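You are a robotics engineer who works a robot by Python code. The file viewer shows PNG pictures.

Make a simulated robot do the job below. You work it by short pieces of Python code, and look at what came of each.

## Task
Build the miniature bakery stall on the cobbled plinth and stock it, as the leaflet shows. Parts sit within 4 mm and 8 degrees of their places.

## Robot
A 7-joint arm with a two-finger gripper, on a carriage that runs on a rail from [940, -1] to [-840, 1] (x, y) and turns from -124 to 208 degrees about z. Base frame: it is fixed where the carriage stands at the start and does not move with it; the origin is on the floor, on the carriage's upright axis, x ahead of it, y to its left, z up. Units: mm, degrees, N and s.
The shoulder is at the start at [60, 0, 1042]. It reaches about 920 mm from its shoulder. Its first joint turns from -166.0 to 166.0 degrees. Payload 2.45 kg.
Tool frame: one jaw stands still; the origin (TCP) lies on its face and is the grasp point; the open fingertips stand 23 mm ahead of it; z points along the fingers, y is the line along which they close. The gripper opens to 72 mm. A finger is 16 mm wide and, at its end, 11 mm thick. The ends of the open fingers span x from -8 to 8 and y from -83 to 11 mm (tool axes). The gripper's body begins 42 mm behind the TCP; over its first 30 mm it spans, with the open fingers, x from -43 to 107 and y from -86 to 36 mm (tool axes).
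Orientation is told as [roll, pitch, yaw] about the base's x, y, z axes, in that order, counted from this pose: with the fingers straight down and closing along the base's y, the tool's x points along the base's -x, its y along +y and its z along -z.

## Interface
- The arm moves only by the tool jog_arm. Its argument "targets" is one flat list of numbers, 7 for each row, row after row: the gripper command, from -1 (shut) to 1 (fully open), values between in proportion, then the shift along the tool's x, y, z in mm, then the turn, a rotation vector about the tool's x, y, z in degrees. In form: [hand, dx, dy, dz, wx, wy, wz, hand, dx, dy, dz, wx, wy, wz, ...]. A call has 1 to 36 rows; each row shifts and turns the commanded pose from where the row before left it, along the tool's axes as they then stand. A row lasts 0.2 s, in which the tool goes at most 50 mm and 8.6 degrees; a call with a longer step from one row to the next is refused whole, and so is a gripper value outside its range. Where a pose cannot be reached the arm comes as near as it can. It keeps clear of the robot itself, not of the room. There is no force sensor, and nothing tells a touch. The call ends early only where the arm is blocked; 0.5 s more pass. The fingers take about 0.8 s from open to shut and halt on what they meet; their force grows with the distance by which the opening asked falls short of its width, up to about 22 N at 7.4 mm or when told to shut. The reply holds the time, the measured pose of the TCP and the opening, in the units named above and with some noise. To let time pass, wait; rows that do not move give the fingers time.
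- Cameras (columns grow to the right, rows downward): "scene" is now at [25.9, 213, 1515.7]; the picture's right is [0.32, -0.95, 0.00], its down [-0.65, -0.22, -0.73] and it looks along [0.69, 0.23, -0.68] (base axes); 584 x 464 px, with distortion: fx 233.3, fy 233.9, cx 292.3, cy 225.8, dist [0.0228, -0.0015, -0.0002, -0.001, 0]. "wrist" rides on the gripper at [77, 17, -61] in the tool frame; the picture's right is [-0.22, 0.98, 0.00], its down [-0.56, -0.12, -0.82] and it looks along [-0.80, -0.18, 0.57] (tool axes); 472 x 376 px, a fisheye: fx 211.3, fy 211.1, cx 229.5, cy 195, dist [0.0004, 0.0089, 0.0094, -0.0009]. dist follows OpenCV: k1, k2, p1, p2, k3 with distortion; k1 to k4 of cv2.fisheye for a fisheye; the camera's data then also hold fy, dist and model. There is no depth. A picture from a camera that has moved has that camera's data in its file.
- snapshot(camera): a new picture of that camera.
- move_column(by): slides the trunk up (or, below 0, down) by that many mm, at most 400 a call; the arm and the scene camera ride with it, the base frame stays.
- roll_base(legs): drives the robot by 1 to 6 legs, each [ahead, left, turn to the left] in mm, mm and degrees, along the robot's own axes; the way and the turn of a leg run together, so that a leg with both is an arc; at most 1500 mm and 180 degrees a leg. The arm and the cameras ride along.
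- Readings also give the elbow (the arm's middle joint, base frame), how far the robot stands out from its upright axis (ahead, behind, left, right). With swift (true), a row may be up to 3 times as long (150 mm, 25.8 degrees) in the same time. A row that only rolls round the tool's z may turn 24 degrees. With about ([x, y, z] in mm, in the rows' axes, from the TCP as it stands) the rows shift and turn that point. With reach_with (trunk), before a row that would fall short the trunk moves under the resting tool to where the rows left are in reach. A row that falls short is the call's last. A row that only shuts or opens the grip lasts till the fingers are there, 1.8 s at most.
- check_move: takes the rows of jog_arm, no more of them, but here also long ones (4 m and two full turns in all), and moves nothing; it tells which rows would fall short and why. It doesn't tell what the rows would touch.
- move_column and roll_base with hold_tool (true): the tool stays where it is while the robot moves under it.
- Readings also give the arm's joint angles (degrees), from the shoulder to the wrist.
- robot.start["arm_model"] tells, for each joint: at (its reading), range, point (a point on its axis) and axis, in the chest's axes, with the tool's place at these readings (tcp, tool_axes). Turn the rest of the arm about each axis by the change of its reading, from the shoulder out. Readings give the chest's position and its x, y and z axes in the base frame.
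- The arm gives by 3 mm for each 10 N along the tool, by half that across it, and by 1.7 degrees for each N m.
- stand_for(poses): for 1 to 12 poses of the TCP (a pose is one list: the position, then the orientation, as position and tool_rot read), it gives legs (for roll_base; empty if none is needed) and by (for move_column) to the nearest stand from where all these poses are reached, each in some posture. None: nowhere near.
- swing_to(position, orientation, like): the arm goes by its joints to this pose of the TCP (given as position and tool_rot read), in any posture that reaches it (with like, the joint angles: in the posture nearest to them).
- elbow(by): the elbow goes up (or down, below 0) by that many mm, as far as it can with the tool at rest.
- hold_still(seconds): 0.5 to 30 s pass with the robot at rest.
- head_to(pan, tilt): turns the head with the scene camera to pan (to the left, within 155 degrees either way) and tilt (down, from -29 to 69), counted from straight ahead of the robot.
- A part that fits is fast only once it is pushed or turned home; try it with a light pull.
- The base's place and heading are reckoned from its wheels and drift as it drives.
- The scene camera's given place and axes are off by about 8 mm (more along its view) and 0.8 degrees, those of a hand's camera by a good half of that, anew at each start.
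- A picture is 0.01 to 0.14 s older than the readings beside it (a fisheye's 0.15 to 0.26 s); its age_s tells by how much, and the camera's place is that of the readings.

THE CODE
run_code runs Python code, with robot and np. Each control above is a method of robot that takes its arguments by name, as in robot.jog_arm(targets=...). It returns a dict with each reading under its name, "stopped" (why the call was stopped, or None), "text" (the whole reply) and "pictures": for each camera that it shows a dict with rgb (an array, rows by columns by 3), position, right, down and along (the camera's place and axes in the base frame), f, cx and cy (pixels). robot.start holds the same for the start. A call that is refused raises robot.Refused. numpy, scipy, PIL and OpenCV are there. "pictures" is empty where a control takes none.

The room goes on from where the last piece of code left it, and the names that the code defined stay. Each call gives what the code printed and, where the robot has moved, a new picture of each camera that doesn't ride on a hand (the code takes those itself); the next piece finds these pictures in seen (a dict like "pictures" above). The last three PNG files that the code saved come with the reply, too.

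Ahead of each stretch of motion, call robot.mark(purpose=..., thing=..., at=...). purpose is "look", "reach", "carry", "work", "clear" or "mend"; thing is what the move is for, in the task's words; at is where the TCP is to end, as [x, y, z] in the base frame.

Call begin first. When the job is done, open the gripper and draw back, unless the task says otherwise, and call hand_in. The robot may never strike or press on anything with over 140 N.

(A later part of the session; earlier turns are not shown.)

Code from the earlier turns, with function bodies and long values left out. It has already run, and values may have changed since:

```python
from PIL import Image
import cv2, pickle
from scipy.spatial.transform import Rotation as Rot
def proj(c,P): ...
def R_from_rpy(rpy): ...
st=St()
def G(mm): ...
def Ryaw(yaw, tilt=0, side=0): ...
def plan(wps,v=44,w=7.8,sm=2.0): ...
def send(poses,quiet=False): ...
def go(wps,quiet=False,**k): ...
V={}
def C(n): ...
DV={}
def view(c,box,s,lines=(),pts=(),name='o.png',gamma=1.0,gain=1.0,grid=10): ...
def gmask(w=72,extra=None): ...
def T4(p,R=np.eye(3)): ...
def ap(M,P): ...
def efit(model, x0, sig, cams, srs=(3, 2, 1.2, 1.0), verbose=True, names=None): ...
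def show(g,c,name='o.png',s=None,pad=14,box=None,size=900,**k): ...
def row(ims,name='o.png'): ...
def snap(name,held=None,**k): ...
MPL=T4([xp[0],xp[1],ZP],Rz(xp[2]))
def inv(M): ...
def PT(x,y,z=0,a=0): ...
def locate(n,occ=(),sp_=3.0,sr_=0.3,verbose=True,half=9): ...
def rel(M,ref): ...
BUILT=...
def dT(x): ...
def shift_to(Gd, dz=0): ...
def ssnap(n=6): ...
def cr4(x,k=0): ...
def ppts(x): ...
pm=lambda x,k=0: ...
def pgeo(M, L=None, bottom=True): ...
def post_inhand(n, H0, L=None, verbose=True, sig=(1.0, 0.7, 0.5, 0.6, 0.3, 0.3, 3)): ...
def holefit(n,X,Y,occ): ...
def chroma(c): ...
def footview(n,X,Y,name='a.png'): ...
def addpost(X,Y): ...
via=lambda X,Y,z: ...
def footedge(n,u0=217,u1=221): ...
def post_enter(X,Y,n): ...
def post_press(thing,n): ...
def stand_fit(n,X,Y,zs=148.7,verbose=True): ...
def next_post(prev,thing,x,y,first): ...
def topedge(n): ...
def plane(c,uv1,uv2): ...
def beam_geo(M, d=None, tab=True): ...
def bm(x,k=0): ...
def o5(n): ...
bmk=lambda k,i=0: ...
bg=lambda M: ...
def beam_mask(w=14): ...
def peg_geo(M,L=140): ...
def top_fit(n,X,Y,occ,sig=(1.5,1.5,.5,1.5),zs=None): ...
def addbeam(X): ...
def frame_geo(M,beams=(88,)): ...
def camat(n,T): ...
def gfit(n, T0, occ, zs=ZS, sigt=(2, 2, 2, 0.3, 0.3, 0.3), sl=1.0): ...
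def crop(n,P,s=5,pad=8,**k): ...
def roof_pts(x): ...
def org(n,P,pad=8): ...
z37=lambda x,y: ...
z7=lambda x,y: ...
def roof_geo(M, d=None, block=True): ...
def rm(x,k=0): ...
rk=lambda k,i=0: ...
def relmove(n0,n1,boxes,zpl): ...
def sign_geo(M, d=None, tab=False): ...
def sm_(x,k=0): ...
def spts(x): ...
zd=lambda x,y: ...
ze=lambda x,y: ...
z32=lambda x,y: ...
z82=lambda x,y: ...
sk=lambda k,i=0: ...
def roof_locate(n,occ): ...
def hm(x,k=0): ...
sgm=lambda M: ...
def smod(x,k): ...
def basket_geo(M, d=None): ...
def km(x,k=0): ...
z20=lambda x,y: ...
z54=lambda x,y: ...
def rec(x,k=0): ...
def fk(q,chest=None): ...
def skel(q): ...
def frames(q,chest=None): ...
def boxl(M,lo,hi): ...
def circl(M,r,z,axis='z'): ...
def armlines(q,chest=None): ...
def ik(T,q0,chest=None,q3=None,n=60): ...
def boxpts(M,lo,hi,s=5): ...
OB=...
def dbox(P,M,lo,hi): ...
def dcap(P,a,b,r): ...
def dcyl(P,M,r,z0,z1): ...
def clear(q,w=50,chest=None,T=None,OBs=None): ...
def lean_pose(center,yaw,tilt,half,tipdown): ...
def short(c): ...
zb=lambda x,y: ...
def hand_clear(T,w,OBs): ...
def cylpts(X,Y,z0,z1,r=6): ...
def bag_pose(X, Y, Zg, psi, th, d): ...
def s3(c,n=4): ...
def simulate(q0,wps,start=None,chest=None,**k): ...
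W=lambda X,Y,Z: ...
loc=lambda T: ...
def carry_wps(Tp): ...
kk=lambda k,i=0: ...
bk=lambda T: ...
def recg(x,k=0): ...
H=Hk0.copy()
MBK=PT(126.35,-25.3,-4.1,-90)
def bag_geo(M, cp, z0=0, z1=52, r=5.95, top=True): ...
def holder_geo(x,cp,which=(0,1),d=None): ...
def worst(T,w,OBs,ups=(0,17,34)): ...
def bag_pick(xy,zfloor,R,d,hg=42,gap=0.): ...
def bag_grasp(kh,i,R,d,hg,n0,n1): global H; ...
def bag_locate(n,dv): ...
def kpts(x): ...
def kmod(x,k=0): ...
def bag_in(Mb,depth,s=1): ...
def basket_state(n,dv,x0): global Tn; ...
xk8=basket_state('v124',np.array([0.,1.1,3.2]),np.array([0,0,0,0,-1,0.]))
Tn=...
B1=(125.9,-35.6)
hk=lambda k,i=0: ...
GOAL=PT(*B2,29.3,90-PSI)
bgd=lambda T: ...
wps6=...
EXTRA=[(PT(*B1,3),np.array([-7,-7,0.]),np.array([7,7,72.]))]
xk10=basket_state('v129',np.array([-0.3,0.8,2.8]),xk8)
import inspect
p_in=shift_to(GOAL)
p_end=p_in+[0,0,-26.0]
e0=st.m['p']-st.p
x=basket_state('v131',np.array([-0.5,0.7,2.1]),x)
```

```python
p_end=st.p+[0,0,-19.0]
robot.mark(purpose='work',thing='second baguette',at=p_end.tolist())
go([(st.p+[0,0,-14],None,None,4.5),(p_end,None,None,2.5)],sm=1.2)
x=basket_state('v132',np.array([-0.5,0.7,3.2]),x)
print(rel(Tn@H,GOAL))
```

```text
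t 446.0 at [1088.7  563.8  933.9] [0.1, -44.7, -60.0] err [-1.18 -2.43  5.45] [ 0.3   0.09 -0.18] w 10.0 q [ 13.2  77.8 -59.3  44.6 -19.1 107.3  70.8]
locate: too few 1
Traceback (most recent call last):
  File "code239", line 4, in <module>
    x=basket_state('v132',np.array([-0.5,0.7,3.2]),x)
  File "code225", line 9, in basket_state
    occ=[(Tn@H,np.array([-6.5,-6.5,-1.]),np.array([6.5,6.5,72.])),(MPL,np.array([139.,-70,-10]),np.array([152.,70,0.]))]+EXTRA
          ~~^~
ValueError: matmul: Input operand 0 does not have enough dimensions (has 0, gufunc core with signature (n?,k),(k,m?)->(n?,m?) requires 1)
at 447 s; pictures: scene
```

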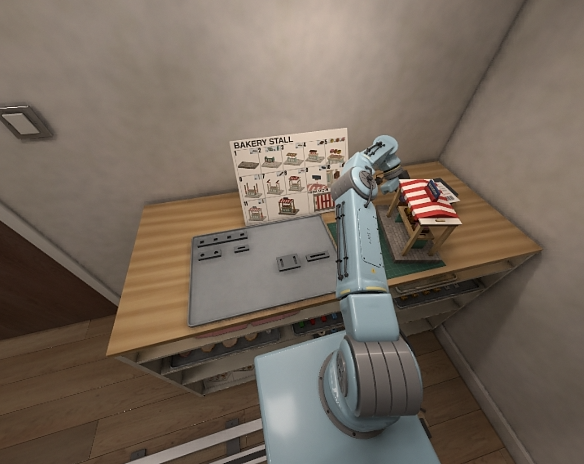

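```python
for dv in ([-1.5,0.5,5.2],[-1,0.7,6.5],[-2.5,1,5]):
    try:
        x=basket_state('v132',np.array(dv),x); break
    except Exception as e: print(dv,e)
if Tn is not None: print(rel(Tn@H,GOAL))
view(C('v132'),(120,0,360,260),4,name='b.png',gamma=.6)
```

```text
v132 located with 37 med px 0.07 tool-cmd [-1.33  0.54  5.36] [ 0.37 -0.11  0.05] sd [0.24 0.2  0.28]
x=-0.35(0.21) y=-0.25(0.29) z=-0.93(0.09) rx=0.13(0.37) ry=-0.12(0.29) rz=-0.35(0.56)
  n,med px: [(90, 0.12)]
bottom corners [[114.2, -2.9, -5.1], [138.2, -3.0, -5.0], [114.0, -46.9, -5.0], [138.0, -47.0, -5.0]] foot [126.19 -13.17   4.63]
[  0.22   0.52 -24.67  -0.28  -0.26   0.05]
at 447 s; pictures: scene, a.png, b.png
```

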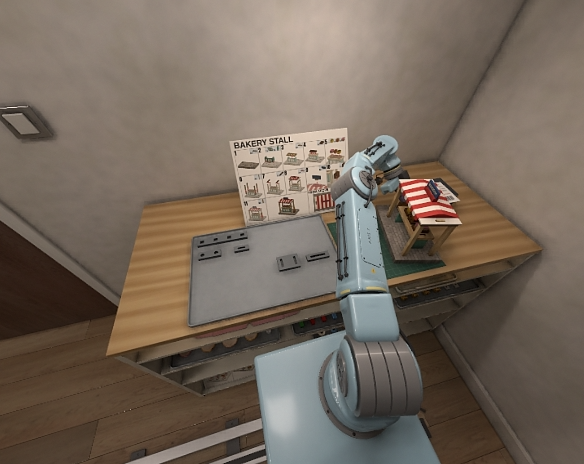

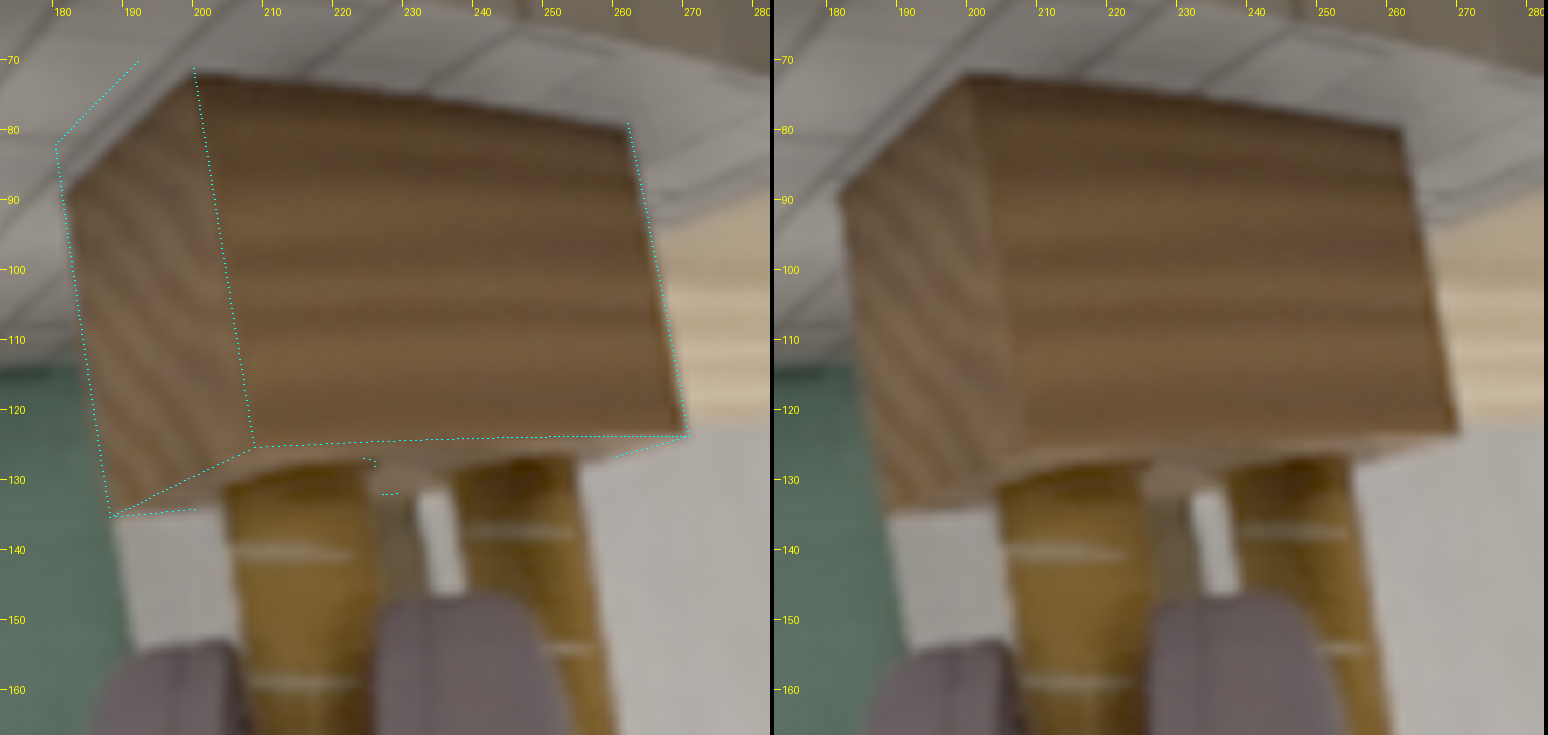

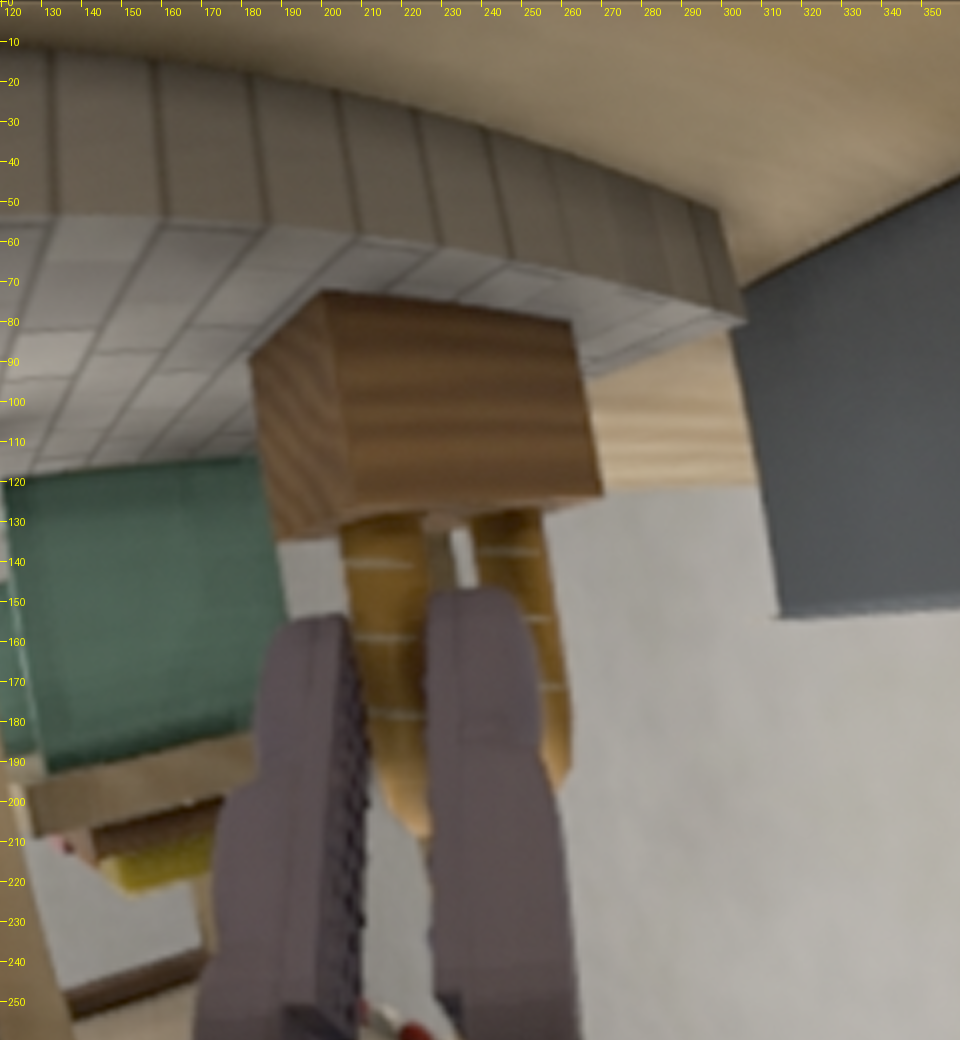

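```python
c=C('v132')
def stripes(c,XY,angs,r=5.7):
    zs=np.arange(30,68,0.1); out=[]
    cam=ap(inv(MPL),[c['position'] if 'position' in c else c['pos']])[0]
    a0=np.arctan2(cam[1]-XY[1],cam[0]-XY[0])
    from scipy.ndimage import map_coordinates, gaussian_filter1d
    from scipy.signal import find_peaks
    for a in angs:
        t=a0+np.radians(a); P=ap(MPL,[[XY[0]+r*np.cos(t),XY[1]+r*np.sin(t),z] for z in zs]); uv=proj(c,P)
        b=map_coordinates(c['rgb'][...,2].astype(float),[uv[:,1],uv[:,0]],order=3)
        b=gaussian_filter1d(b,2)-gaussian_filter1d(b,20)
        pk,_=find_peaks(b,height=2.5,distance=30); out.append((a,zs[pk].round(1).tolist(),uv[100].round(0).tolist()))
    return out
print(c.keys())
for nm,XY in (('B1',B1),('B2',(126.3,-13.4))):
    for o in stripes(c,XY,[-45,-30,-15,0,15,30,45]): print(nm,o)
```

```text
dict_keys(['position', 'right', 'down', 'along', 'f', 'cx', 'cy', 'fy', 'dist', 'model', 'age_s', 'rgb', 'name', 'cmd', 'm', 'mask', 'given', 'pl'])
B1 (-45, [35.9, 46.0, 56.3], [254.0, 144.0])
B1 (-30, [35.7, 45.8, 56.0], [252.0, 145.0])
B1 (-15, [35.5, 45.6, 50.5, 55.9], [250.0, 145.0])
B1 (0, [35.2, 45.2], [247.0, 145.0])
B1 (15, [35.0, 42.1], [245.0, 146.0])
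B1 (30, [34.6, 41.6], [243.0, 146.0])
B1 (45, [34.5, 41.1], [241.0, 146.0])
B2 (-45, [], [225.0, 148.0])
B2 (-30, [36.2, 51.9], [223.0, 148.0])
B2 (-15, [36.0, 45.8, 58.9], [220.0, 148.0])
B2 (0, [35.6, 45.6, 56.1, 66.3], [218.0, 149.0])
B2 (15, [35.2, 45.4, 55.7], [215.0, 149.0])
B2 (30, [34.9, 45.1, 55.5], [212.0, 150.0])
B2 (45, [34.7, 44.8, 54.9, 64.6], [210.0, 150.0])
at 447 s; pictures: none, as the robot has not moved
```

```python
OB2=dict(OB); OB2['bag2']=cylpts(126.3,-13.6,29,74)
q0=st.last['joint angles']
dv=np.array([-0.5,0.7,2.05])
p0=Tn[:3,3]-dv; R0=st.R.copy()   # command that leaves the tool unloaded where it is
print('relax',p0-st.p,'TCP in plinth',loc(Tn))
def rep(wps,w=22,**k):
    Q=simulate(q0,wps,start=(p0,R0),**k)
    for q,T,e in Q:
        Tt=T4(dv)@T
        cl=clear(q,w,T=Tt,OBs={k_:v for k_,v in OB2.items() if k_!='bag2'})
        b2=clear(q,w,T=Tt,OBs={'bag2':OB2['bag2']})
        print(loc(Tt).round(0),'q',np.round(q).astype(int),'e',np.round(e,1),short(cl),'| bag2',b2['fing'][0],b2['hous'][0],b2['conn'][0])
    return Q
ay=R0[:,1]*0.9
bk=-R0[:,2].copy(); bk[2]=0; bk/=np.linalg.norm(bk)
wps=[(p0+ay+[0,0,1],None,None,3),(p0+ay+bk*10+[0,0,22],None,None,14),(p0+ay+bk*14+[0,0,44],None,None,24),(W(152,35,104),Ryaw(-69,38)),(W(150,88,116),Ryaw(-80,29)),(W(42,155,132),Ryaw(-78,29))]
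Q=rep(wps,sm=1.5)
print(W(42,155,132))
```

```text
relax [-0.83 -0.16  3.31] TCP in plinth [140.72  -5.98  62.25]
[141.  -6.  64.] q [ 14  78 -59  43 -20 109  70] e 0.0 fing:3/bag hous:8/posts conn:36/posts | bag2 0 44 45
[144.  -4.  72.] q [ 14  78 -60  41 -21 111  69] e 0.0 fing:7/bag hous:11/posts conn:34/posts | bag2 0 53 54
[148.   0.  87.] q [ 14  78 -60  39 -23 114  67] e 0.0 fing:16/bag hous:17/posts conn:31/roof | bag2 5 67 68
[151.   3. 103.] q [ 16  78 -61  34 -27 122  63] e 0.0 hous:17/roof fing:25/posts conn:33/roof | bag2 17 81 84
[152.   6. 106.] q [ 25  81 -42  15 -61 148  53] e 12.1 fing:21/posts hous:26/roof conn:39/roof | bag2 21 86 89
[152.  10. 106.] q [ 24  82 -28  14 -70 148  60] e 64.5 fing:19/posts fore:26/leaflet wrist:33/leaflet | bag2 21 86 90
[152.  13. 106.] q [ 23  83 -21  15 -73 148  66] e 116.5 fore:1/leaflet wrist:11/leaflet fing:20/posts | bag2 20 85 90
[152.  16. 106.] q [ 22  83 -14  15 -73 148  73] e 166.8 fore:-20/leaflet wrist:-7/leaflet fing:23/posts | bag2 20 84 89
[152.  19. 106.] q [ 21  82  -7  15 -73 149  80] e 214.5 fore:-37/leaflet wrist:-20/leaflet fing:27/posts | bag2 21 80 87
[152.  22. 106.] q [ 21  82   0  15 -73 150  89] e 258.9 fore:-47/leaflet wrist:-29/leaflet fing:32/posts | bag2 23 76 86
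[152.  25. 106.] q [ 22  80   9  15 -73 150  99] e 298.5 fore:-47/leaflet wrist:-38/leaflet fing:35/posts | bag2 27 71 84
[152.  28. 106.] q [ 24  79  21  14 -71 151 114] e 331.3 wrist:-34/leaflet fore:-32/leaflet fing:35/posts | bag2 32 65 81
[152.  32. 106.] q [ 28  77  36  14 -69 151 133] e 354.5 wrist:2/leaflet fore:4/leaflet fing:34/posts | bag2 37 59 79
[152.  36. 107.] q [ 34  77  55  15 -65 151 158] e 357.4 fing:31/posts cam:39/plinth hous:57/bag | bag2 43 52 77
[152.  55. 111.] q [ 40  78  71  16 -60 151 182] e 323.0 l4:22/sign fing:29/posts fore:35/sign | bag2 60 52 82
[147.  83. 117.] q [ 45  82  59  21 -84 168 155] e 188.0 l4:-35/sign fore:-27/sign cam:37/plinth | bag2 83 61 97
[122. 107. 122.] q [ 42  82  41  17 -94 187 129] e 175.0 l4:-23/roof fore:-19/roof hous:28/roof | bag2 96 70 110
[ 86. 129. 128.] q [ 46  77  43  34 -94 186 129] e 122.3 l4:-20/sign fore:-11/sign hous:16/roof | bag2 117 82 122
[ 54. 149. 132.] q [ 51  72  47  55 -98 188 129] e 48.5 l4:-12/sign fore:-8/sign flange:14/roof | bag2 144 104 136
[ 43. 156. 134.] q [ 53  71  50  61 -98 187 131] e 30.3 l4:-9/sign fore:-8/sign l6:6/roof | bag2 154 114 142
[ 908.72  509.13 1003.56]
at 447 s; pictures: none, as the robot has not moved
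```

```python
import types
mine={'R0','p0','q0','dv','Q','c','x','e0','ay','bk','rep','stripes','OB2','n','f','o','nm','XY','p_in','p_end','wps'}
import dis
def gl(code):
    s={i.argval for i in dis.get_instructions(code) if i.opname=='LOAD_GLOBAL'}
    for k in code.co_consts:
        if isinstance(k,types.CodeType): s|=gl(k)
    return s
for nm_,fn in list(globals().items()):
    if isinstance(fn,types.FunctionType) and fn.__code__.co_filename.startswith('code'):
        u=gl(fn.__code__)&mine
        if u: print(nm_,u)
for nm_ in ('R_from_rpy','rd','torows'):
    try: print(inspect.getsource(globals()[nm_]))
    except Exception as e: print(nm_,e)
```

```text
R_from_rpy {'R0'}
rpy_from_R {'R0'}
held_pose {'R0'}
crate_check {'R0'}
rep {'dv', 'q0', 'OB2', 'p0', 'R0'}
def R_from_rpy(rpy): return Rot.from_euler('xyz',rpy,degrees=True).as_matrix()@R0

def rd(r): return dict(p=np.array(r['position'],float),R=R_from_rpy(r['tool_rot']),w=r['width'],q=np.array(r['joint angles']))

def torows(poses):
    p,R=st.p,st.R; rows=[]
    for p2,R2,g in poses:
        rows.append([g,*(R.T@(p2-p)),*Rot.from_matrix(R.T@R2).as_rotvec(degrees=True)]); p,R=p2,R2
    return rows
at 447 s; pictures: none, as the robot has not moved
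```

```python
R0=np.diag([-1.,1.,-1.])
assert np.degrees(Rot.from_matrix(R_from_rpy(st.last['tool_rot']).T@st.R).magnitude())<1
Rs_=st.R.copy()
def rep(wps,wd=22,**k):
    Q=simulate(q0,wps,start=(p0,Rs_),**k)
    for q,T,e in Q:
        Tt=T4(dv)@T
        cl=clear(q,wd,T=Tt,OBs={k_:v for k_,v in OB2.items() if k_!='bag2'})
        b2=clear(q,wd,T=Tt,OBs={'bag2':OB2['bag2']})
        print(loc(Tt).round(0),'q',np.round(q).astype(int),'e',np.round(e,1),short(cl),'| bag2',b2['fing'][0],b2['hous'][0],b2['conn'][0])
    return Q
wps=[(p0+ay+[0,0,1],None,None,3),(p0+ay+bk*8+[0,0,20],None,None,14),(p0+ay+bk*10+[0,0,40],None,None,24),(W(152,35,106),Ryaw(-69,38)),(W(150,88,116),Ryaw(-80,29)),(W(42,155,132),Ryaw(-78,29))]
Q=rep(wps,sm=1.5)
print(OB['leaflet'].min(0),OB['leaflet'].max(0))
```

```text
[141.  -6.  64.] q [ 14  78 -59  43 -20 109  70] e 0.0 fing:3/bag hous:8/posts conn:36/posts | bag2 0 44 45
[144.  -4.  72.] q [ 14  78 -60  41 -21 111  69] e 0.0 fing:7/bag hous:11/posts conn:34/posts | bag2 0 53 53
[147.  -1.  88.] q [ 14  77 -60  40 -23 114  67] e 0.0 fing:15/bag hous:15/posts conn:29/roof | bag2 4 67 68
[149.   9. 102.] q [ 15  76 -60  38 -24 119  66] e 0.0 hous:18/roof fing:20/posts conn:29/roof | bag2 18 83 85
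[152.  31. 107.] q [ 15  75 -60  37 -23 125  68] e 0.0 fing:17/posts conn:30/roof hous:34/roof | bag2 31 96 96
[152.  57. 112.] q [ 13  73 -59  40 -19 126  73] e 0.0 conn:32/roof fing:33/posts wrist:46/leaflet | bag2 52 105 107
[147.  84. 117.] q [  9  70 -59  47 -14 123  78] e 0.0 conn:38/roof wrist:42/leaflet fing:43/posts | bag2 77 116 121
[121. 107. 122.] q [  2  66 -61  60  -9 114  82] e 0.0 cam:26/leaflet conn:30/roof fing:38/posts | bag2 101 129 136
[ 85. 129. 128.] q [ -5  62 -63  73  -6 106  83] e 0.0 cam:20/leaflet hous:42/roof conn:46/roof | bag2 131 147 158
[ 54. 149. 132.] q [-10  59 -65  83  -4 101  84] e 0.0 cam:40/leaflet hous:60/roof conn:65/roof | bag2 161 169 184
[ 43. 156. 134.] q [-12  58 -65  86  -4  99  84] e 0.0 cam:48/leaflet hous:67/roof conn:72/roof | bag2 172 177 193
[495.   613.45 850.  ] [ 918.    751.15 1120.  ]
at 447 s; pictures: none, as the robot has not moved
```

```python
robot.mark(purpose='clear',thing='second baguette',at=W(152,35,106).tolist())
go([(p0,None,None,4)],sm=1,quiet=True)
send([[st.p.copy(),st.R.copy(),G(22)]])
go(wps[:4],sm=1.5)
snap('v133',save=False)
view(C('v133'),(0,0,472,376),3,name='b.png',gamma=.6,grid=20)
```

```text
t 448.2 at [1088.6  563.9  934. ] [0.1, -44.7, -60.0] err [-0.45 -2.17  2.24] [ 0.3   0.09 -0.18] w 21.9 q [ 13.2  77.8 -59.3  44.7 -19.1 107.3  70.7]
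t 450.0 at [1051.4  584.7  980.7] [-0.5, -38.0, -68.7] err [-0.02 -2.77  3.14] [-0.14  0.37 -0.01] w 21.9 q [ 14.4  74.5 -58.9  37.5 -22.8 125.3  68.3]
at 451 s; pictures: scene, b.png
```

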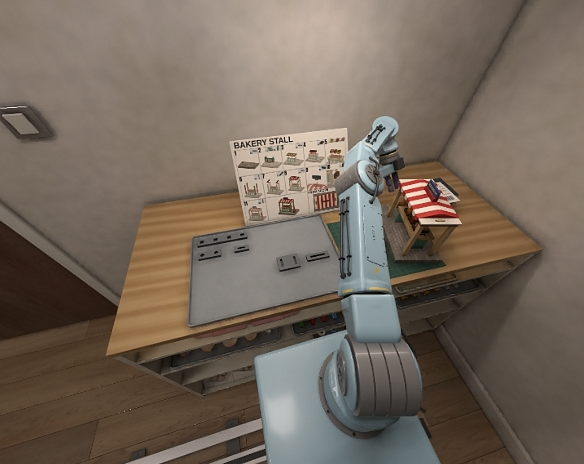

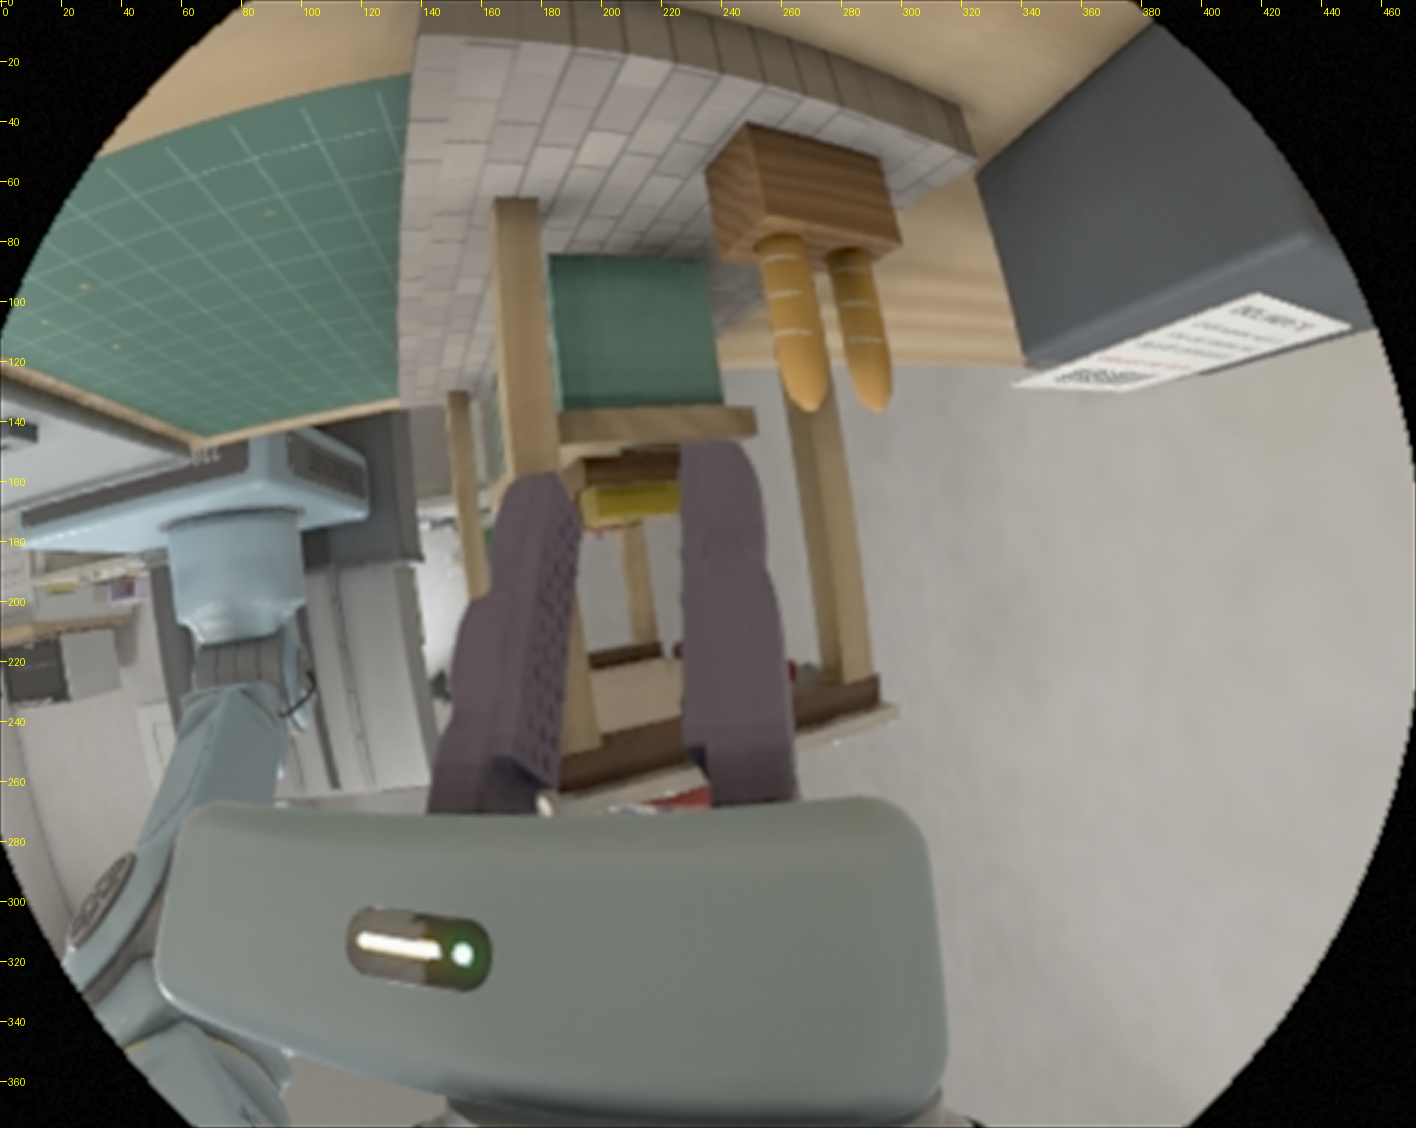

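```python
n='v133'; V[n]['mask']=gmask(22); DV[n]=np.r_[0,0,0,-0.3,0.5,2.3]
bagbox=[(PT(*B1,3),np.array([-6.5,-6.5,-1.]),np.array([6.5,6.5,72.])),(PT(126.3,-13.6,3),np.array([-6.5,-6.5,-1.]),np.array([6.5,6.5,72.]))]
Tn=locate(n,bagbox+[(MBK,np.array([-26,-13,0.]),np.array([27,13,40.]))]+EXTRA+BUILT.box,sp_=3)
occ=bagbox+[(MPL,np.array([139.,-70,-10]),np.array([152.,70,0.]))]
def kmod2(x,k=0):
    g=basket_geo(MBK@dT(x)); g.box+=occ; return g
xk=efit(kmod2,x,[2,.6,1,1,4,1],[C(n)],srs=(3,2,1.2,1),names='x y z rx ry rz')
print('bottom corners',ap(inv(MPL)@MBK@dT(xk),[[sx*22,sy*12,0] for sx in (-1,1) for sy in (-1,1)]).round(1).tolist())
box=(220,25,320,145)
lines=[([W(*B1,29),W(*B1,73.5)],(255,0,0)),([W(126.3,-13.6,29),W(126.3,-13.6,73.5)],(255,0,0))]
row([show(kmod2(xk),C(n),name=None,gamma=.6,box=box,s=7),view(C(n),box,7,lines=lines,name=None,gamma=.6)],'a.png')
for nm,XY in (('B1',B1),('B2',(126.3,-13.6))):
    for o in stripes(C(n),XY,[-30,0,30]): print(nm,o)
```

```text
v133 located with 50 med px 0.06 tool-cmd [-1.1   0.16  1.52] [-0.17  0.21  0.15] sd [0.34 0.24 0.45]
x=-0.06(0.27) y=-0.42(0.30) z=-1.26(0.26) rx=-0.30(0.39) ry=-0.39(0.33) rz=-0.01(0.35)
  n,med px: [(93, 0.1)]
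bottom corners [[113.9, -3.2, -5.4], [137.9, -3.2, -5.6], [113.9, -47.2, -5.1], [137.9, -47.2, -5.3]]
B1 (-30, [35.4, 45.2, 55.7], [287.0, 94.0])
B1 (0, [34.9, 45.1, 55.1], [283.0, 95.0])
B1 (30, [34.7, 44.6, 54.7], [280.0, 96.0])
B2 (-30, [35.2, 45.1, 55.6], [265.0, 91.0])
B2 (0, [35.0, 45.1, 55.1], [261.0, 91.0])
B2 (30, [34.7, 44.7, 54.6], [257.0, 92.0])
at 451 s; pictures: a.png
```

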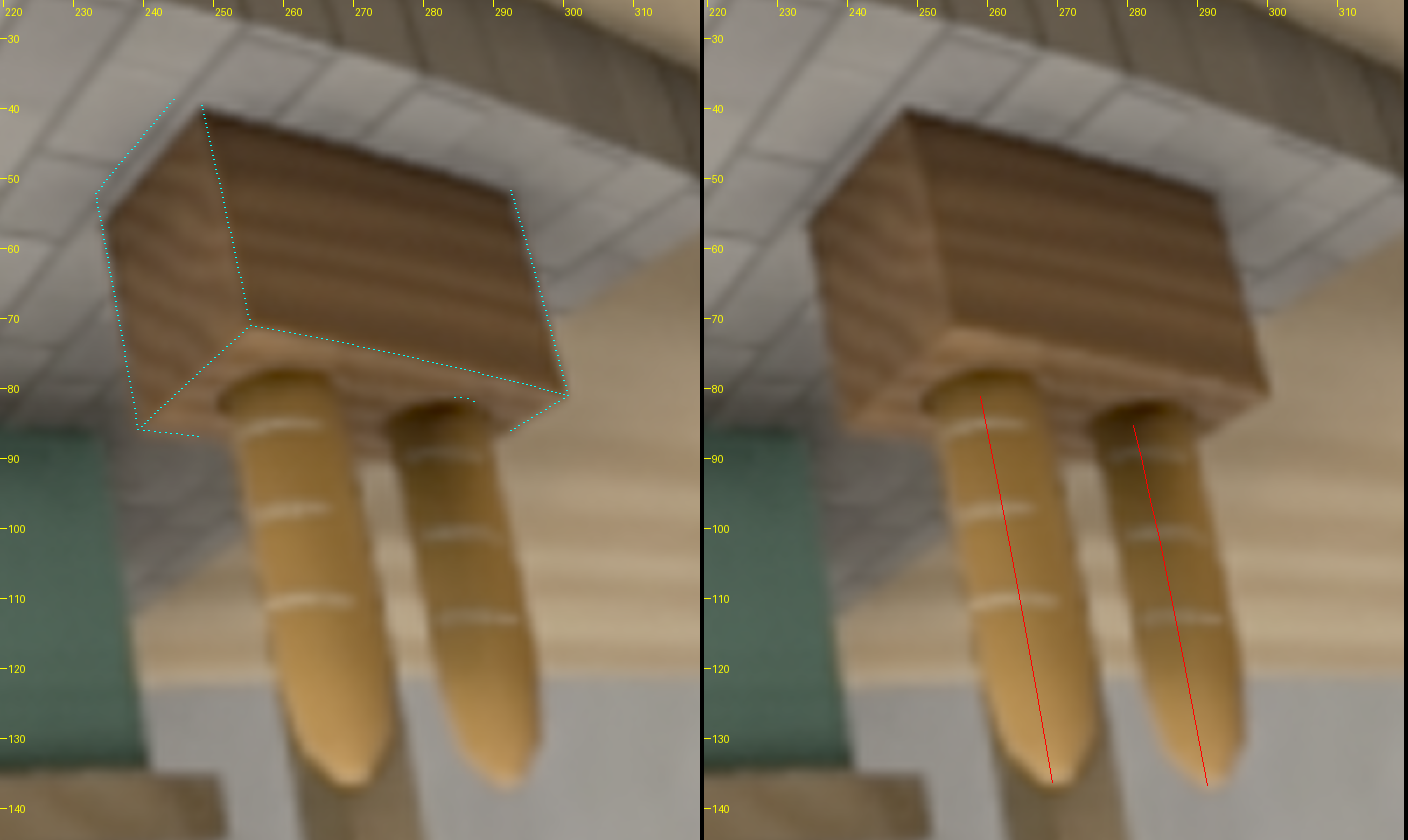

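```python
print(MPL[:3,3])
wout=[(W(150,88,116),Ryaw(-78,29),22),(W(42,158,134),Ryaw(-70,28),72),(np.array([820,480,1050.]),Ryaw(-48,24),72)]
Q=simulate(st.last['joint angles'],wout,sm=2)
for q,T,e in Q:
    Tt=T4(dv)@T; print(Tt[:3,3].round(0),'q',np.round(q).astype(int),'e',np.round(e,1),'w22:',short(clear(q,22,T=Tt,OBs=OB2)),'| w72:',short(clear(q,72,T=Tt,OBs=OB2)))
print([round(p[2],2) for p in plan(wout,sm=2)])
```

```text
[1049.3   431.5   871.56]
[1044.  590.  981.] q [ 14  74 -59  37 -22 126  70] e 0.0 w22: fing:24/posts conn:30/roof hous:41/roof | w72: conn:30/roof fing:40/bag2 hous:41/roof
[1022.  593.  985.] q [ 11  72 -58  42 -18 124  74] e 0.0 w22: conn:35/roof fing:37/posts wrist:43/leaflet | w72: conn:35/roof fing:40/posts wrist:43/leaflet
[993. 587. 991.] q [  6  68 -59  53 -12 117  79] e 0.0 w22: conn:35/roof fing:39/posts cam:39/leaflet | w72: conn:35/roof fing:39/posts cam:39/leaflet
[963. 564. 997.] q [ -1  63 -60  67  -8 107  81] e 0.0 w22: cam:7/leaflet conn:35/roof hous:38/roof | w72: cam:7/leaflet conn:35/roof hous:38/roof
[ 933.  536. 1002.] q [ -8  59 -62  79  -5  99  82] e 0.0 w22: cam:26/leaflet hous:52/roof conn:54/roof | w72: cam:26/leaflet hous:52/roof conn:54/roof
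[ 903.  514. 1011.] q [-14  55 -64  88  -4  92  81] e 0.0 w22: cam:49/leaflet hous:76/roof conn:78/roof | w72: cam:49/leaflet hous:76/roof conn:78/roof
[ 874.  500. 1024.] q [-20  51 -65  95  -3  87  80] e 0.0 w22: cam:69/leaflet fing:104/roof hous:105/roof | w72: cam:69/leaflet fing:104/roof hous:105/roof
[ 846.  490. 1038.] q [-26  47 -66 100  -4  82  78] e 0.0 w22: cam:88/leaflet fing:128/roof conn:133/roof | w72: cam:88/leaflet fing:128/roof conn:133/roof
[ 826.  483. 1049.] q [-31  44 -67 103  -4  79  78] e 0.0 w22: cam:103/leaflet fing:147/roof conn:154/roof | w72: cam:103/leaflet fing:147/roof conn:154/roof
[ 820.  481. 1052.] q [-32  43 -67 104  -5  78  77] e 0.0 w22: cam:108/leaflet fing:153/roof conn:160/roof | w72: cam:108/leaflet fing:153/roof conn:160/roof
[-0.39, -0.39, 1.0, 1.0, 1.0, 1.0, 1.0, 1.0, 1.0, 1.0]
at 451 s; pictures: none, as the robot has not moved
```

```python
res=[]
OBq={k:OB2[k] for k in ('roof','sign','posts','leaflet')}
for X1,Y1 in ((150,88),(140,85),(135,92)):
  for X2,Y2 in ((42,155),(42,135),(60,125)):
    for y1,y2 in ((-80,-78),(-86,-84)):
        w_=[(W(X1,Y1,116),Ryaw(y1,29),22),(W(X2,Y2,132),Ryaw(y2,29),22),(np.array([820,470,1050.]),Ryaw(-56,24),72)]
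        Q=simulate(st.last['joint angles'],w_,sm=2,v=22,w=3.9)
        m=[]
        for q,T,e in Q[1:16]:
            cl=clear(q,22,T=T4(dv)@T,OBs=OBq); k=min(cl,key=lambda a:cl[a][0]); m.append((cl[k][0],k,cl[k][1]))
        res.append((min(m[2:]),min(m[:2]),X1,Y1,X2,Y2,y1,y2,round(max(e for _,_,e in Q),1)))
for r_ in sorted(res,reverse=True)[:8]: print(r_)
```

```text
((27, 'hous', 'roof'), (27, 'fing', 'posts'), 150, 88, 60, 125, -86, -84, np.float64(0.0))
((27, 'conn', 'roof'), (27, 'fing', 'posts'), 150, 88, 42, 135, -86, -84, np.float64(0.0))
((24, 'conn', 'roof'), (25, 'fing', 'posts'), 135, 92, 42, 135, -86, -84, np.float64(0.0))
((24, 'cam', 'leaflet'), (26, 'fing', 'posts'), 135, 92, 60, 125, -80, -78, np.float64(0.0))
((24, 'cam', 'leaflet'), (25, 'fing', 'posts'), 140, 85, 42, 155, -86, -84, np.float64(0.0))
((23, 'hous', 'roof'), (24, 'fing', 'posts'), 135, 92, 60, 125, -86, -84, np.float64(0.0))
((23, 'conn', 'roof'), (26, 'fing', 'posts'), 140, 85, 60, 125, -80, -78, np.float64(0.0))
((23, 'conn', 'roof'), (26, 'fing', 'posts'), 140, 85, 42, 135, -80, -78, np.float64(0.0))
at 451 s; pictures: none, as the robot has not moved
```

```python
pend=np.array([820,470,1050.])
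wout=[(W(150,88,116),Ryaw(-84,29),22),(W(50,135,132),Ryaw(-82,29),22),(pend,Ryaw(-56,24),72)]
Q=simulate(st.last['joint angles'],wout,sm=2,v=40)
PL=plan(wout,sm=2,v=40)
mins=[]
for (q,T,e),pl in zip(Q,PL):
    cl=clear(q,(pl[2]+1)*36,T=T4(dv)@T,OBs=OB2); mins.append(min(v_[0] for v_ in cl.values())); print(T[:3,3].round(0),round(e,1),short(cl))
assert min(mins)>=20
robot.mark(purpose='clear',thing='bakery stall',at=pend.tolist())
go(wout,sm=2,v=40)
snap('v134',save=False)
view(C('v134'),(0,0,472,376),3,name='b.png',gamma=.7,grid=20)
```

```text
[1046.  589.  979.] 0.0 fing:23/posts conn:30/roof hous:41/roof
[1031.  592.  982.] 0.0 conn:33/roof fing:34/posts wrist:48/leaflet
[1009.  593.  986.] 0.0 conn:38/roof fing:41/posts wrist:46/leaflet
[986. 579. 991.] 0.0 conn:28/roof fing:34/posts hous:41/roof
[962. 552. 996.] 0.0 cam:25/leaflet hous:28/roof conn:34/roof
[ 938.  525. 1002.] 0.0 cam:39/leaflet hous:43/roof conn:50/roof
[ 910.  505. 1012.] 0.0 cam:57/leaflet hous:67/roof conn:73/roof
[ 880.  493. 1025.] 0.0 cam:74/leaflet fing:98/roof hous:98/roof
[ 849.  481. 1038.] 0.0 cam:93/leaflet fing:124/roof hous:129/roof
[ 827.  473. 1047.] 0.0 cam:107/leaflet fing:144/roof conn:151/roof
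[ 820.  470. 1050.] 0.0 cam:112/leaflet fing:150/roof conn:158/roof
t 453.2 at [ 820.8  467.3 1051.9] [-0.3, -23.7, -56.0] err [ 0.8 -2.7  1.9] [ 0.1   0.4  -0.12] w 72.0 q [-33.5  46.3 -73.6 104.6  -1.1  83.8  75.8]
at 454 s; pictures: scene, b.png
```

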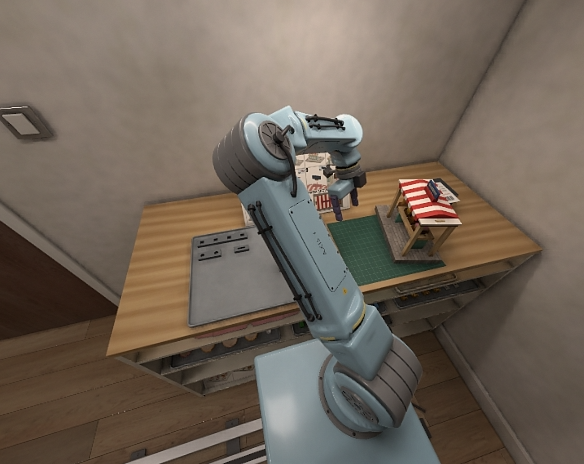

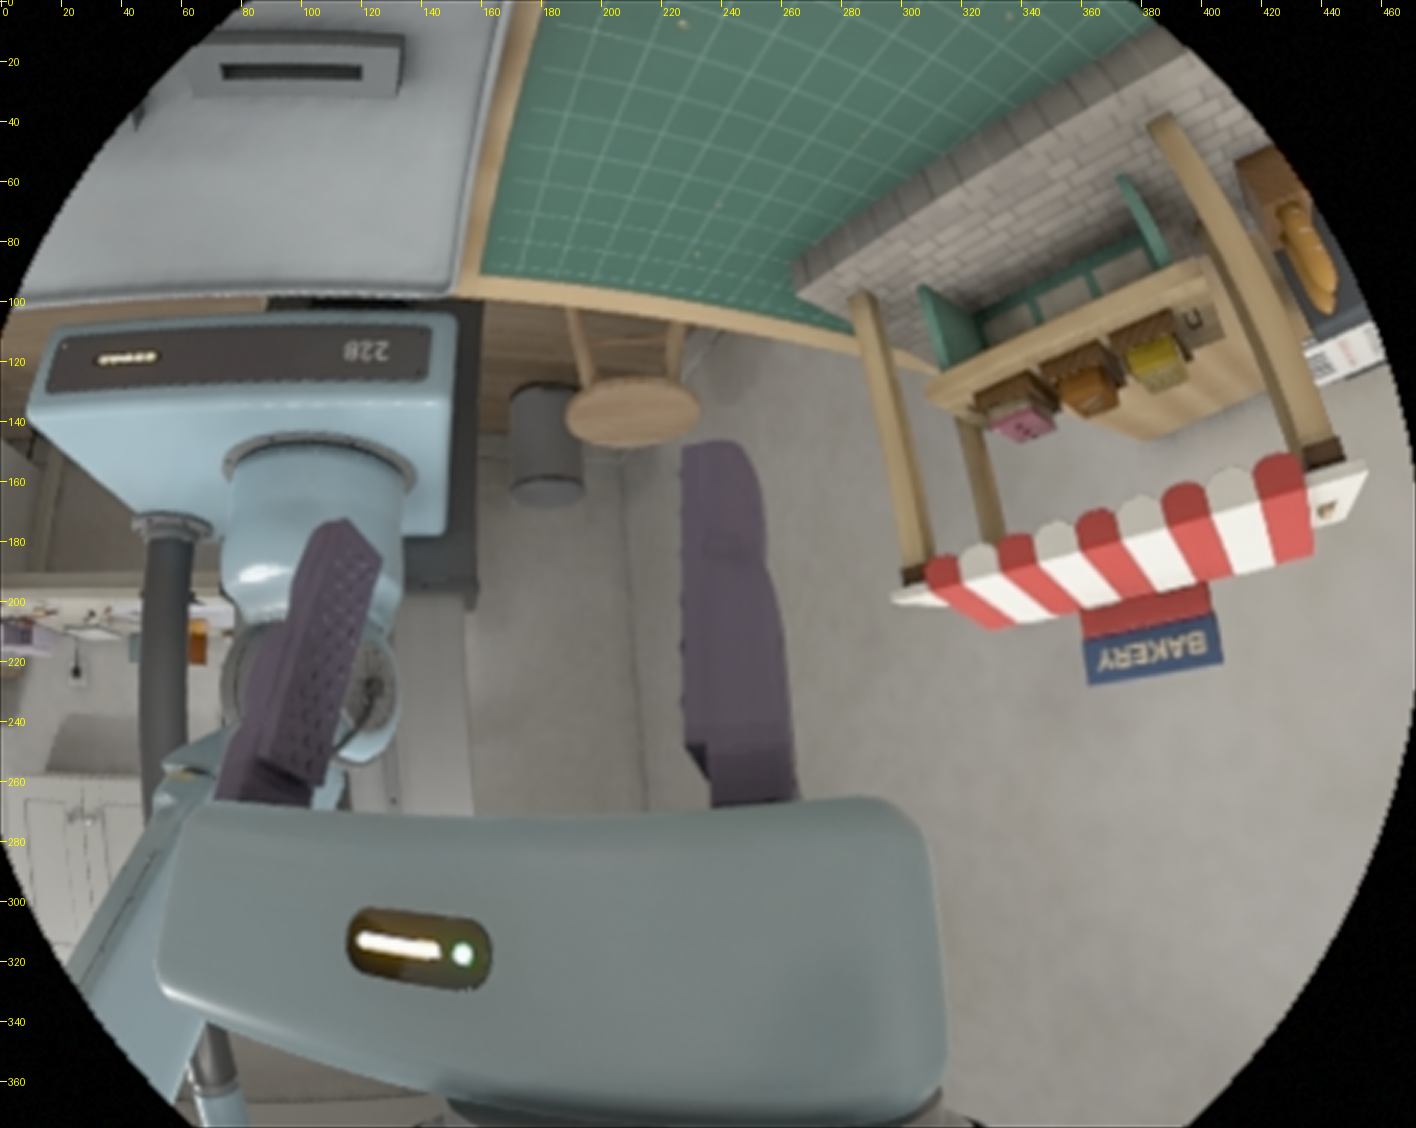

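```python
import os,glob
print(sorted(glob.glob('*.png'),key=os.path.getmtime)[:60])
def rect(c,target,f=1500,sz=(1100,900)):
    p=np.array(c['position'],float); a=np.array(target,float)-p; a/=np.linalg.norm(a)
    r=np.cross(a,[0,0,1.]); r/=np.linalg.norm(r); d=np.cross(a,r)
    u,v=np.meshgrid(np.arange(sz[0])-sz[0]/2,np.arange(sz[1])-sz[1]/2)
    P=p+300*(a+u[...,None]/f*r+v[...,None]/f*d)
    uv=proj(c,P.reshape(-1,3)).reshape(sz[1],sz[0],2).astype(np.float32)
    im=cv2.remap(np.asarray(c['rgb'],np.float32),uv[...,0],uv[...,1],cv2.INTER_CUBIC)
    return Image.fromarray(np.clip(255*(np.clip(im,0,255)/255)**0.7,0,255).astype(np.uint8))
rect(C('v134'),W(10,0,100),f=950).save('a.png')
s_=ssnap(8)
Image.fromarray(np.clip(s_['rgb'],0,255).astype(np.uint8)).crop((360,160,490,280)).resize((1040,960),Image.BICUBIC).save('b.png')
n='v134'; V[n]['mask']=gmask(72); DV[n]=np.r_[0,0,0,0,0.5,2.]
try:
    Tn=locate(n,bagbox+[(MBK,np.array([-26,-13,0.]),np.array([27,13,40.]))]+EXTRA+BUILT.box,sp_=3)
except Exception as e: print(e)
show(BUILT,C(n),name='c.png',gamma=.7,box=(250,10,472,240),s=5)
```

```text
['w0.png', 's0.png', 's2.png', 's1.png', 'w1.png', 'v1.png', 'l1.png', 'l0.png', 'l2.png', 's3.png', 'v3.png', 'v4.png', 'v5.png', 'v6.png', 'v7.png', 'v11.png', 'v20.png', 'v21.png', 'v31.png', 'v32.png', 'v34.png', 'v37.png', 'v38.png', 'v51.png', 'v52.png', 'v55.png', 'o.png', 's.png', 'v71.png', 'v72.png', 'v73.png', 'v78.png', 'v82.png', 'v86.png', 'v90.png', 'v91.png', 'v95.png', 'v96.png', 'v100.png', 'v101.png', 'v102.png', 'v105.png', 'v106.png', 'v107.png', 'v108.png', 'v111.png', 'c.png', 'v114.png', 'v116.png', 'v119.png', 'v122.png', 'v126.png', 'a.png', 'b.png']
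list indices must be integers or slices, not str
at 454 s; pictures: a.png, b.png, c.png
```

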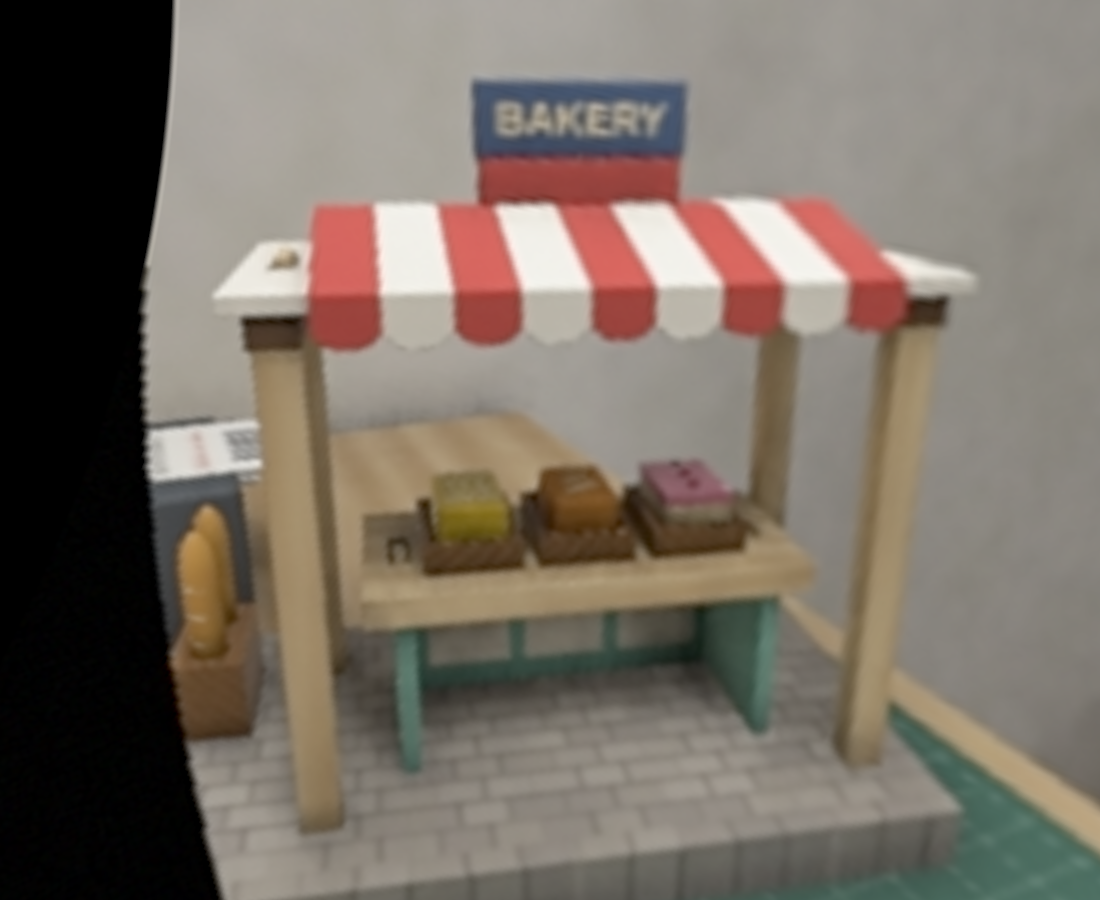

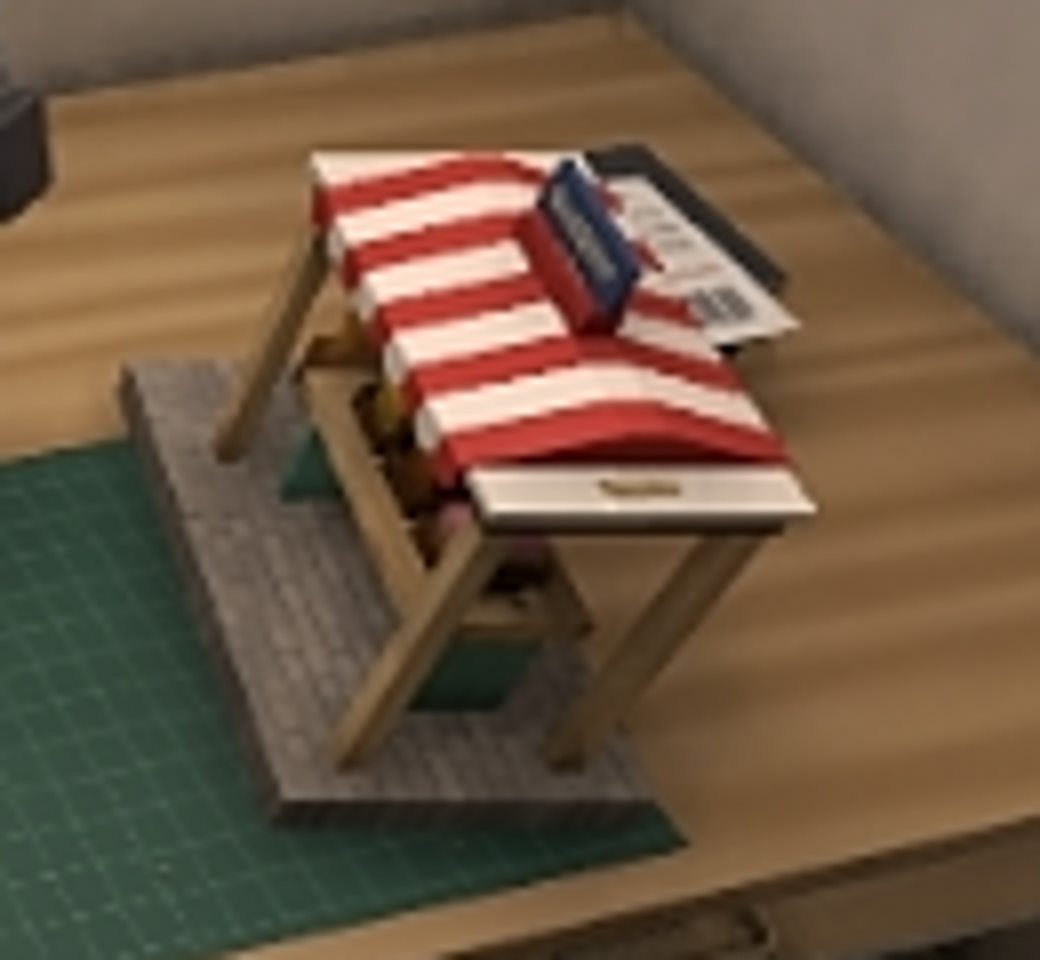

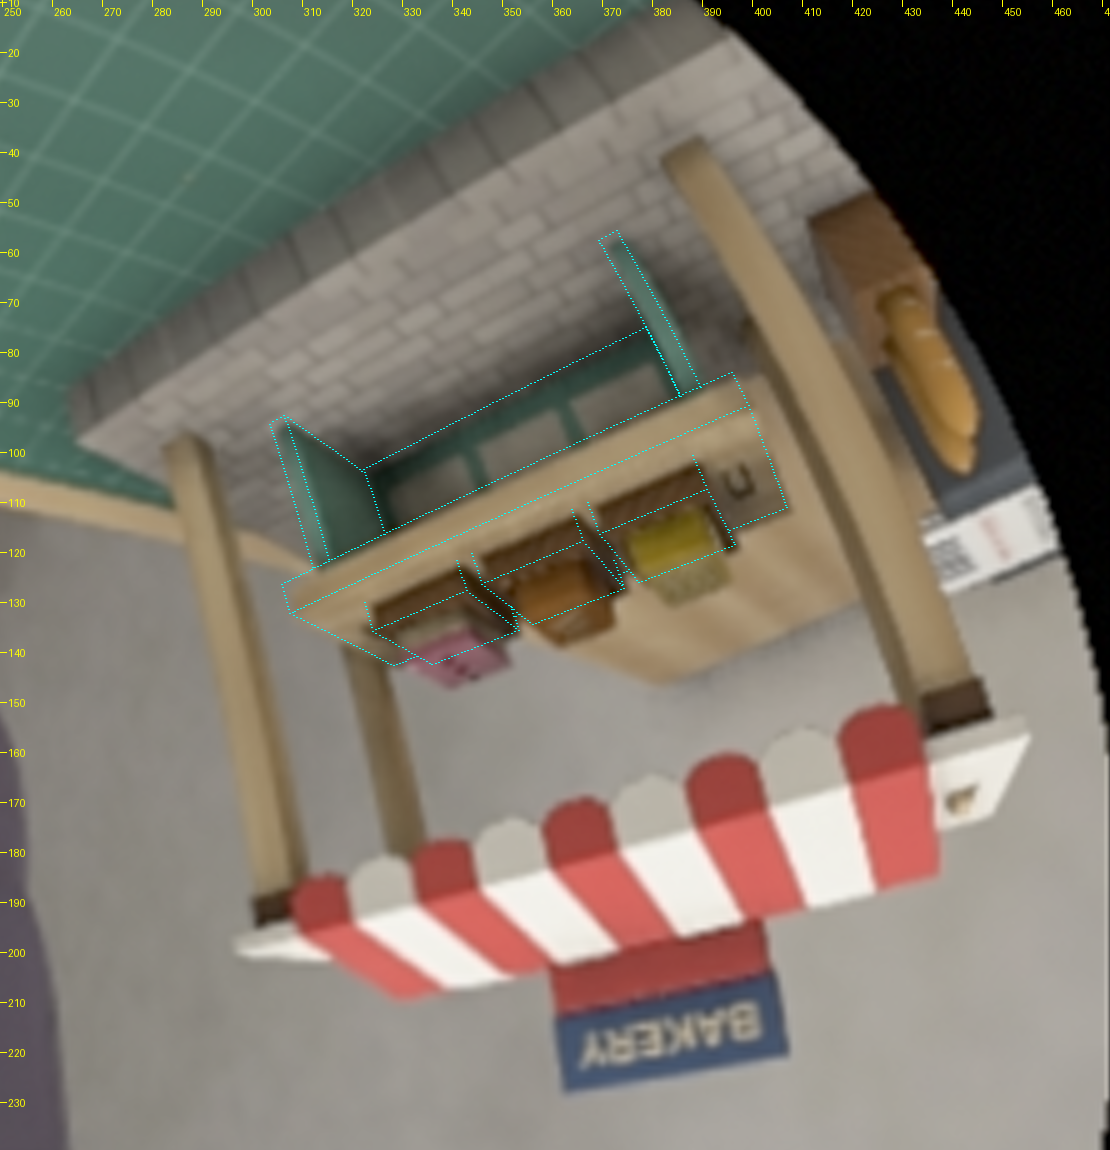

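View l1.png

```text
The path l1.png is not an absolute path, it should start with `/`. Maybe you meant /l1.png?
```

```python
print(os.getcwd())
for i,(a_,b_) in enumerate((('l0.png','a.png'),('l1.png','b.png'),('l2.png','c.png'))):
    im=Image.open(a_); print(im.size); im.save(b_)
```

```text
/workdir/runs/start0
(1300, 1400)
(1410, 1020)
(1450, 1450)
at 454 s; pictures: a.png, b.png, c.png
```

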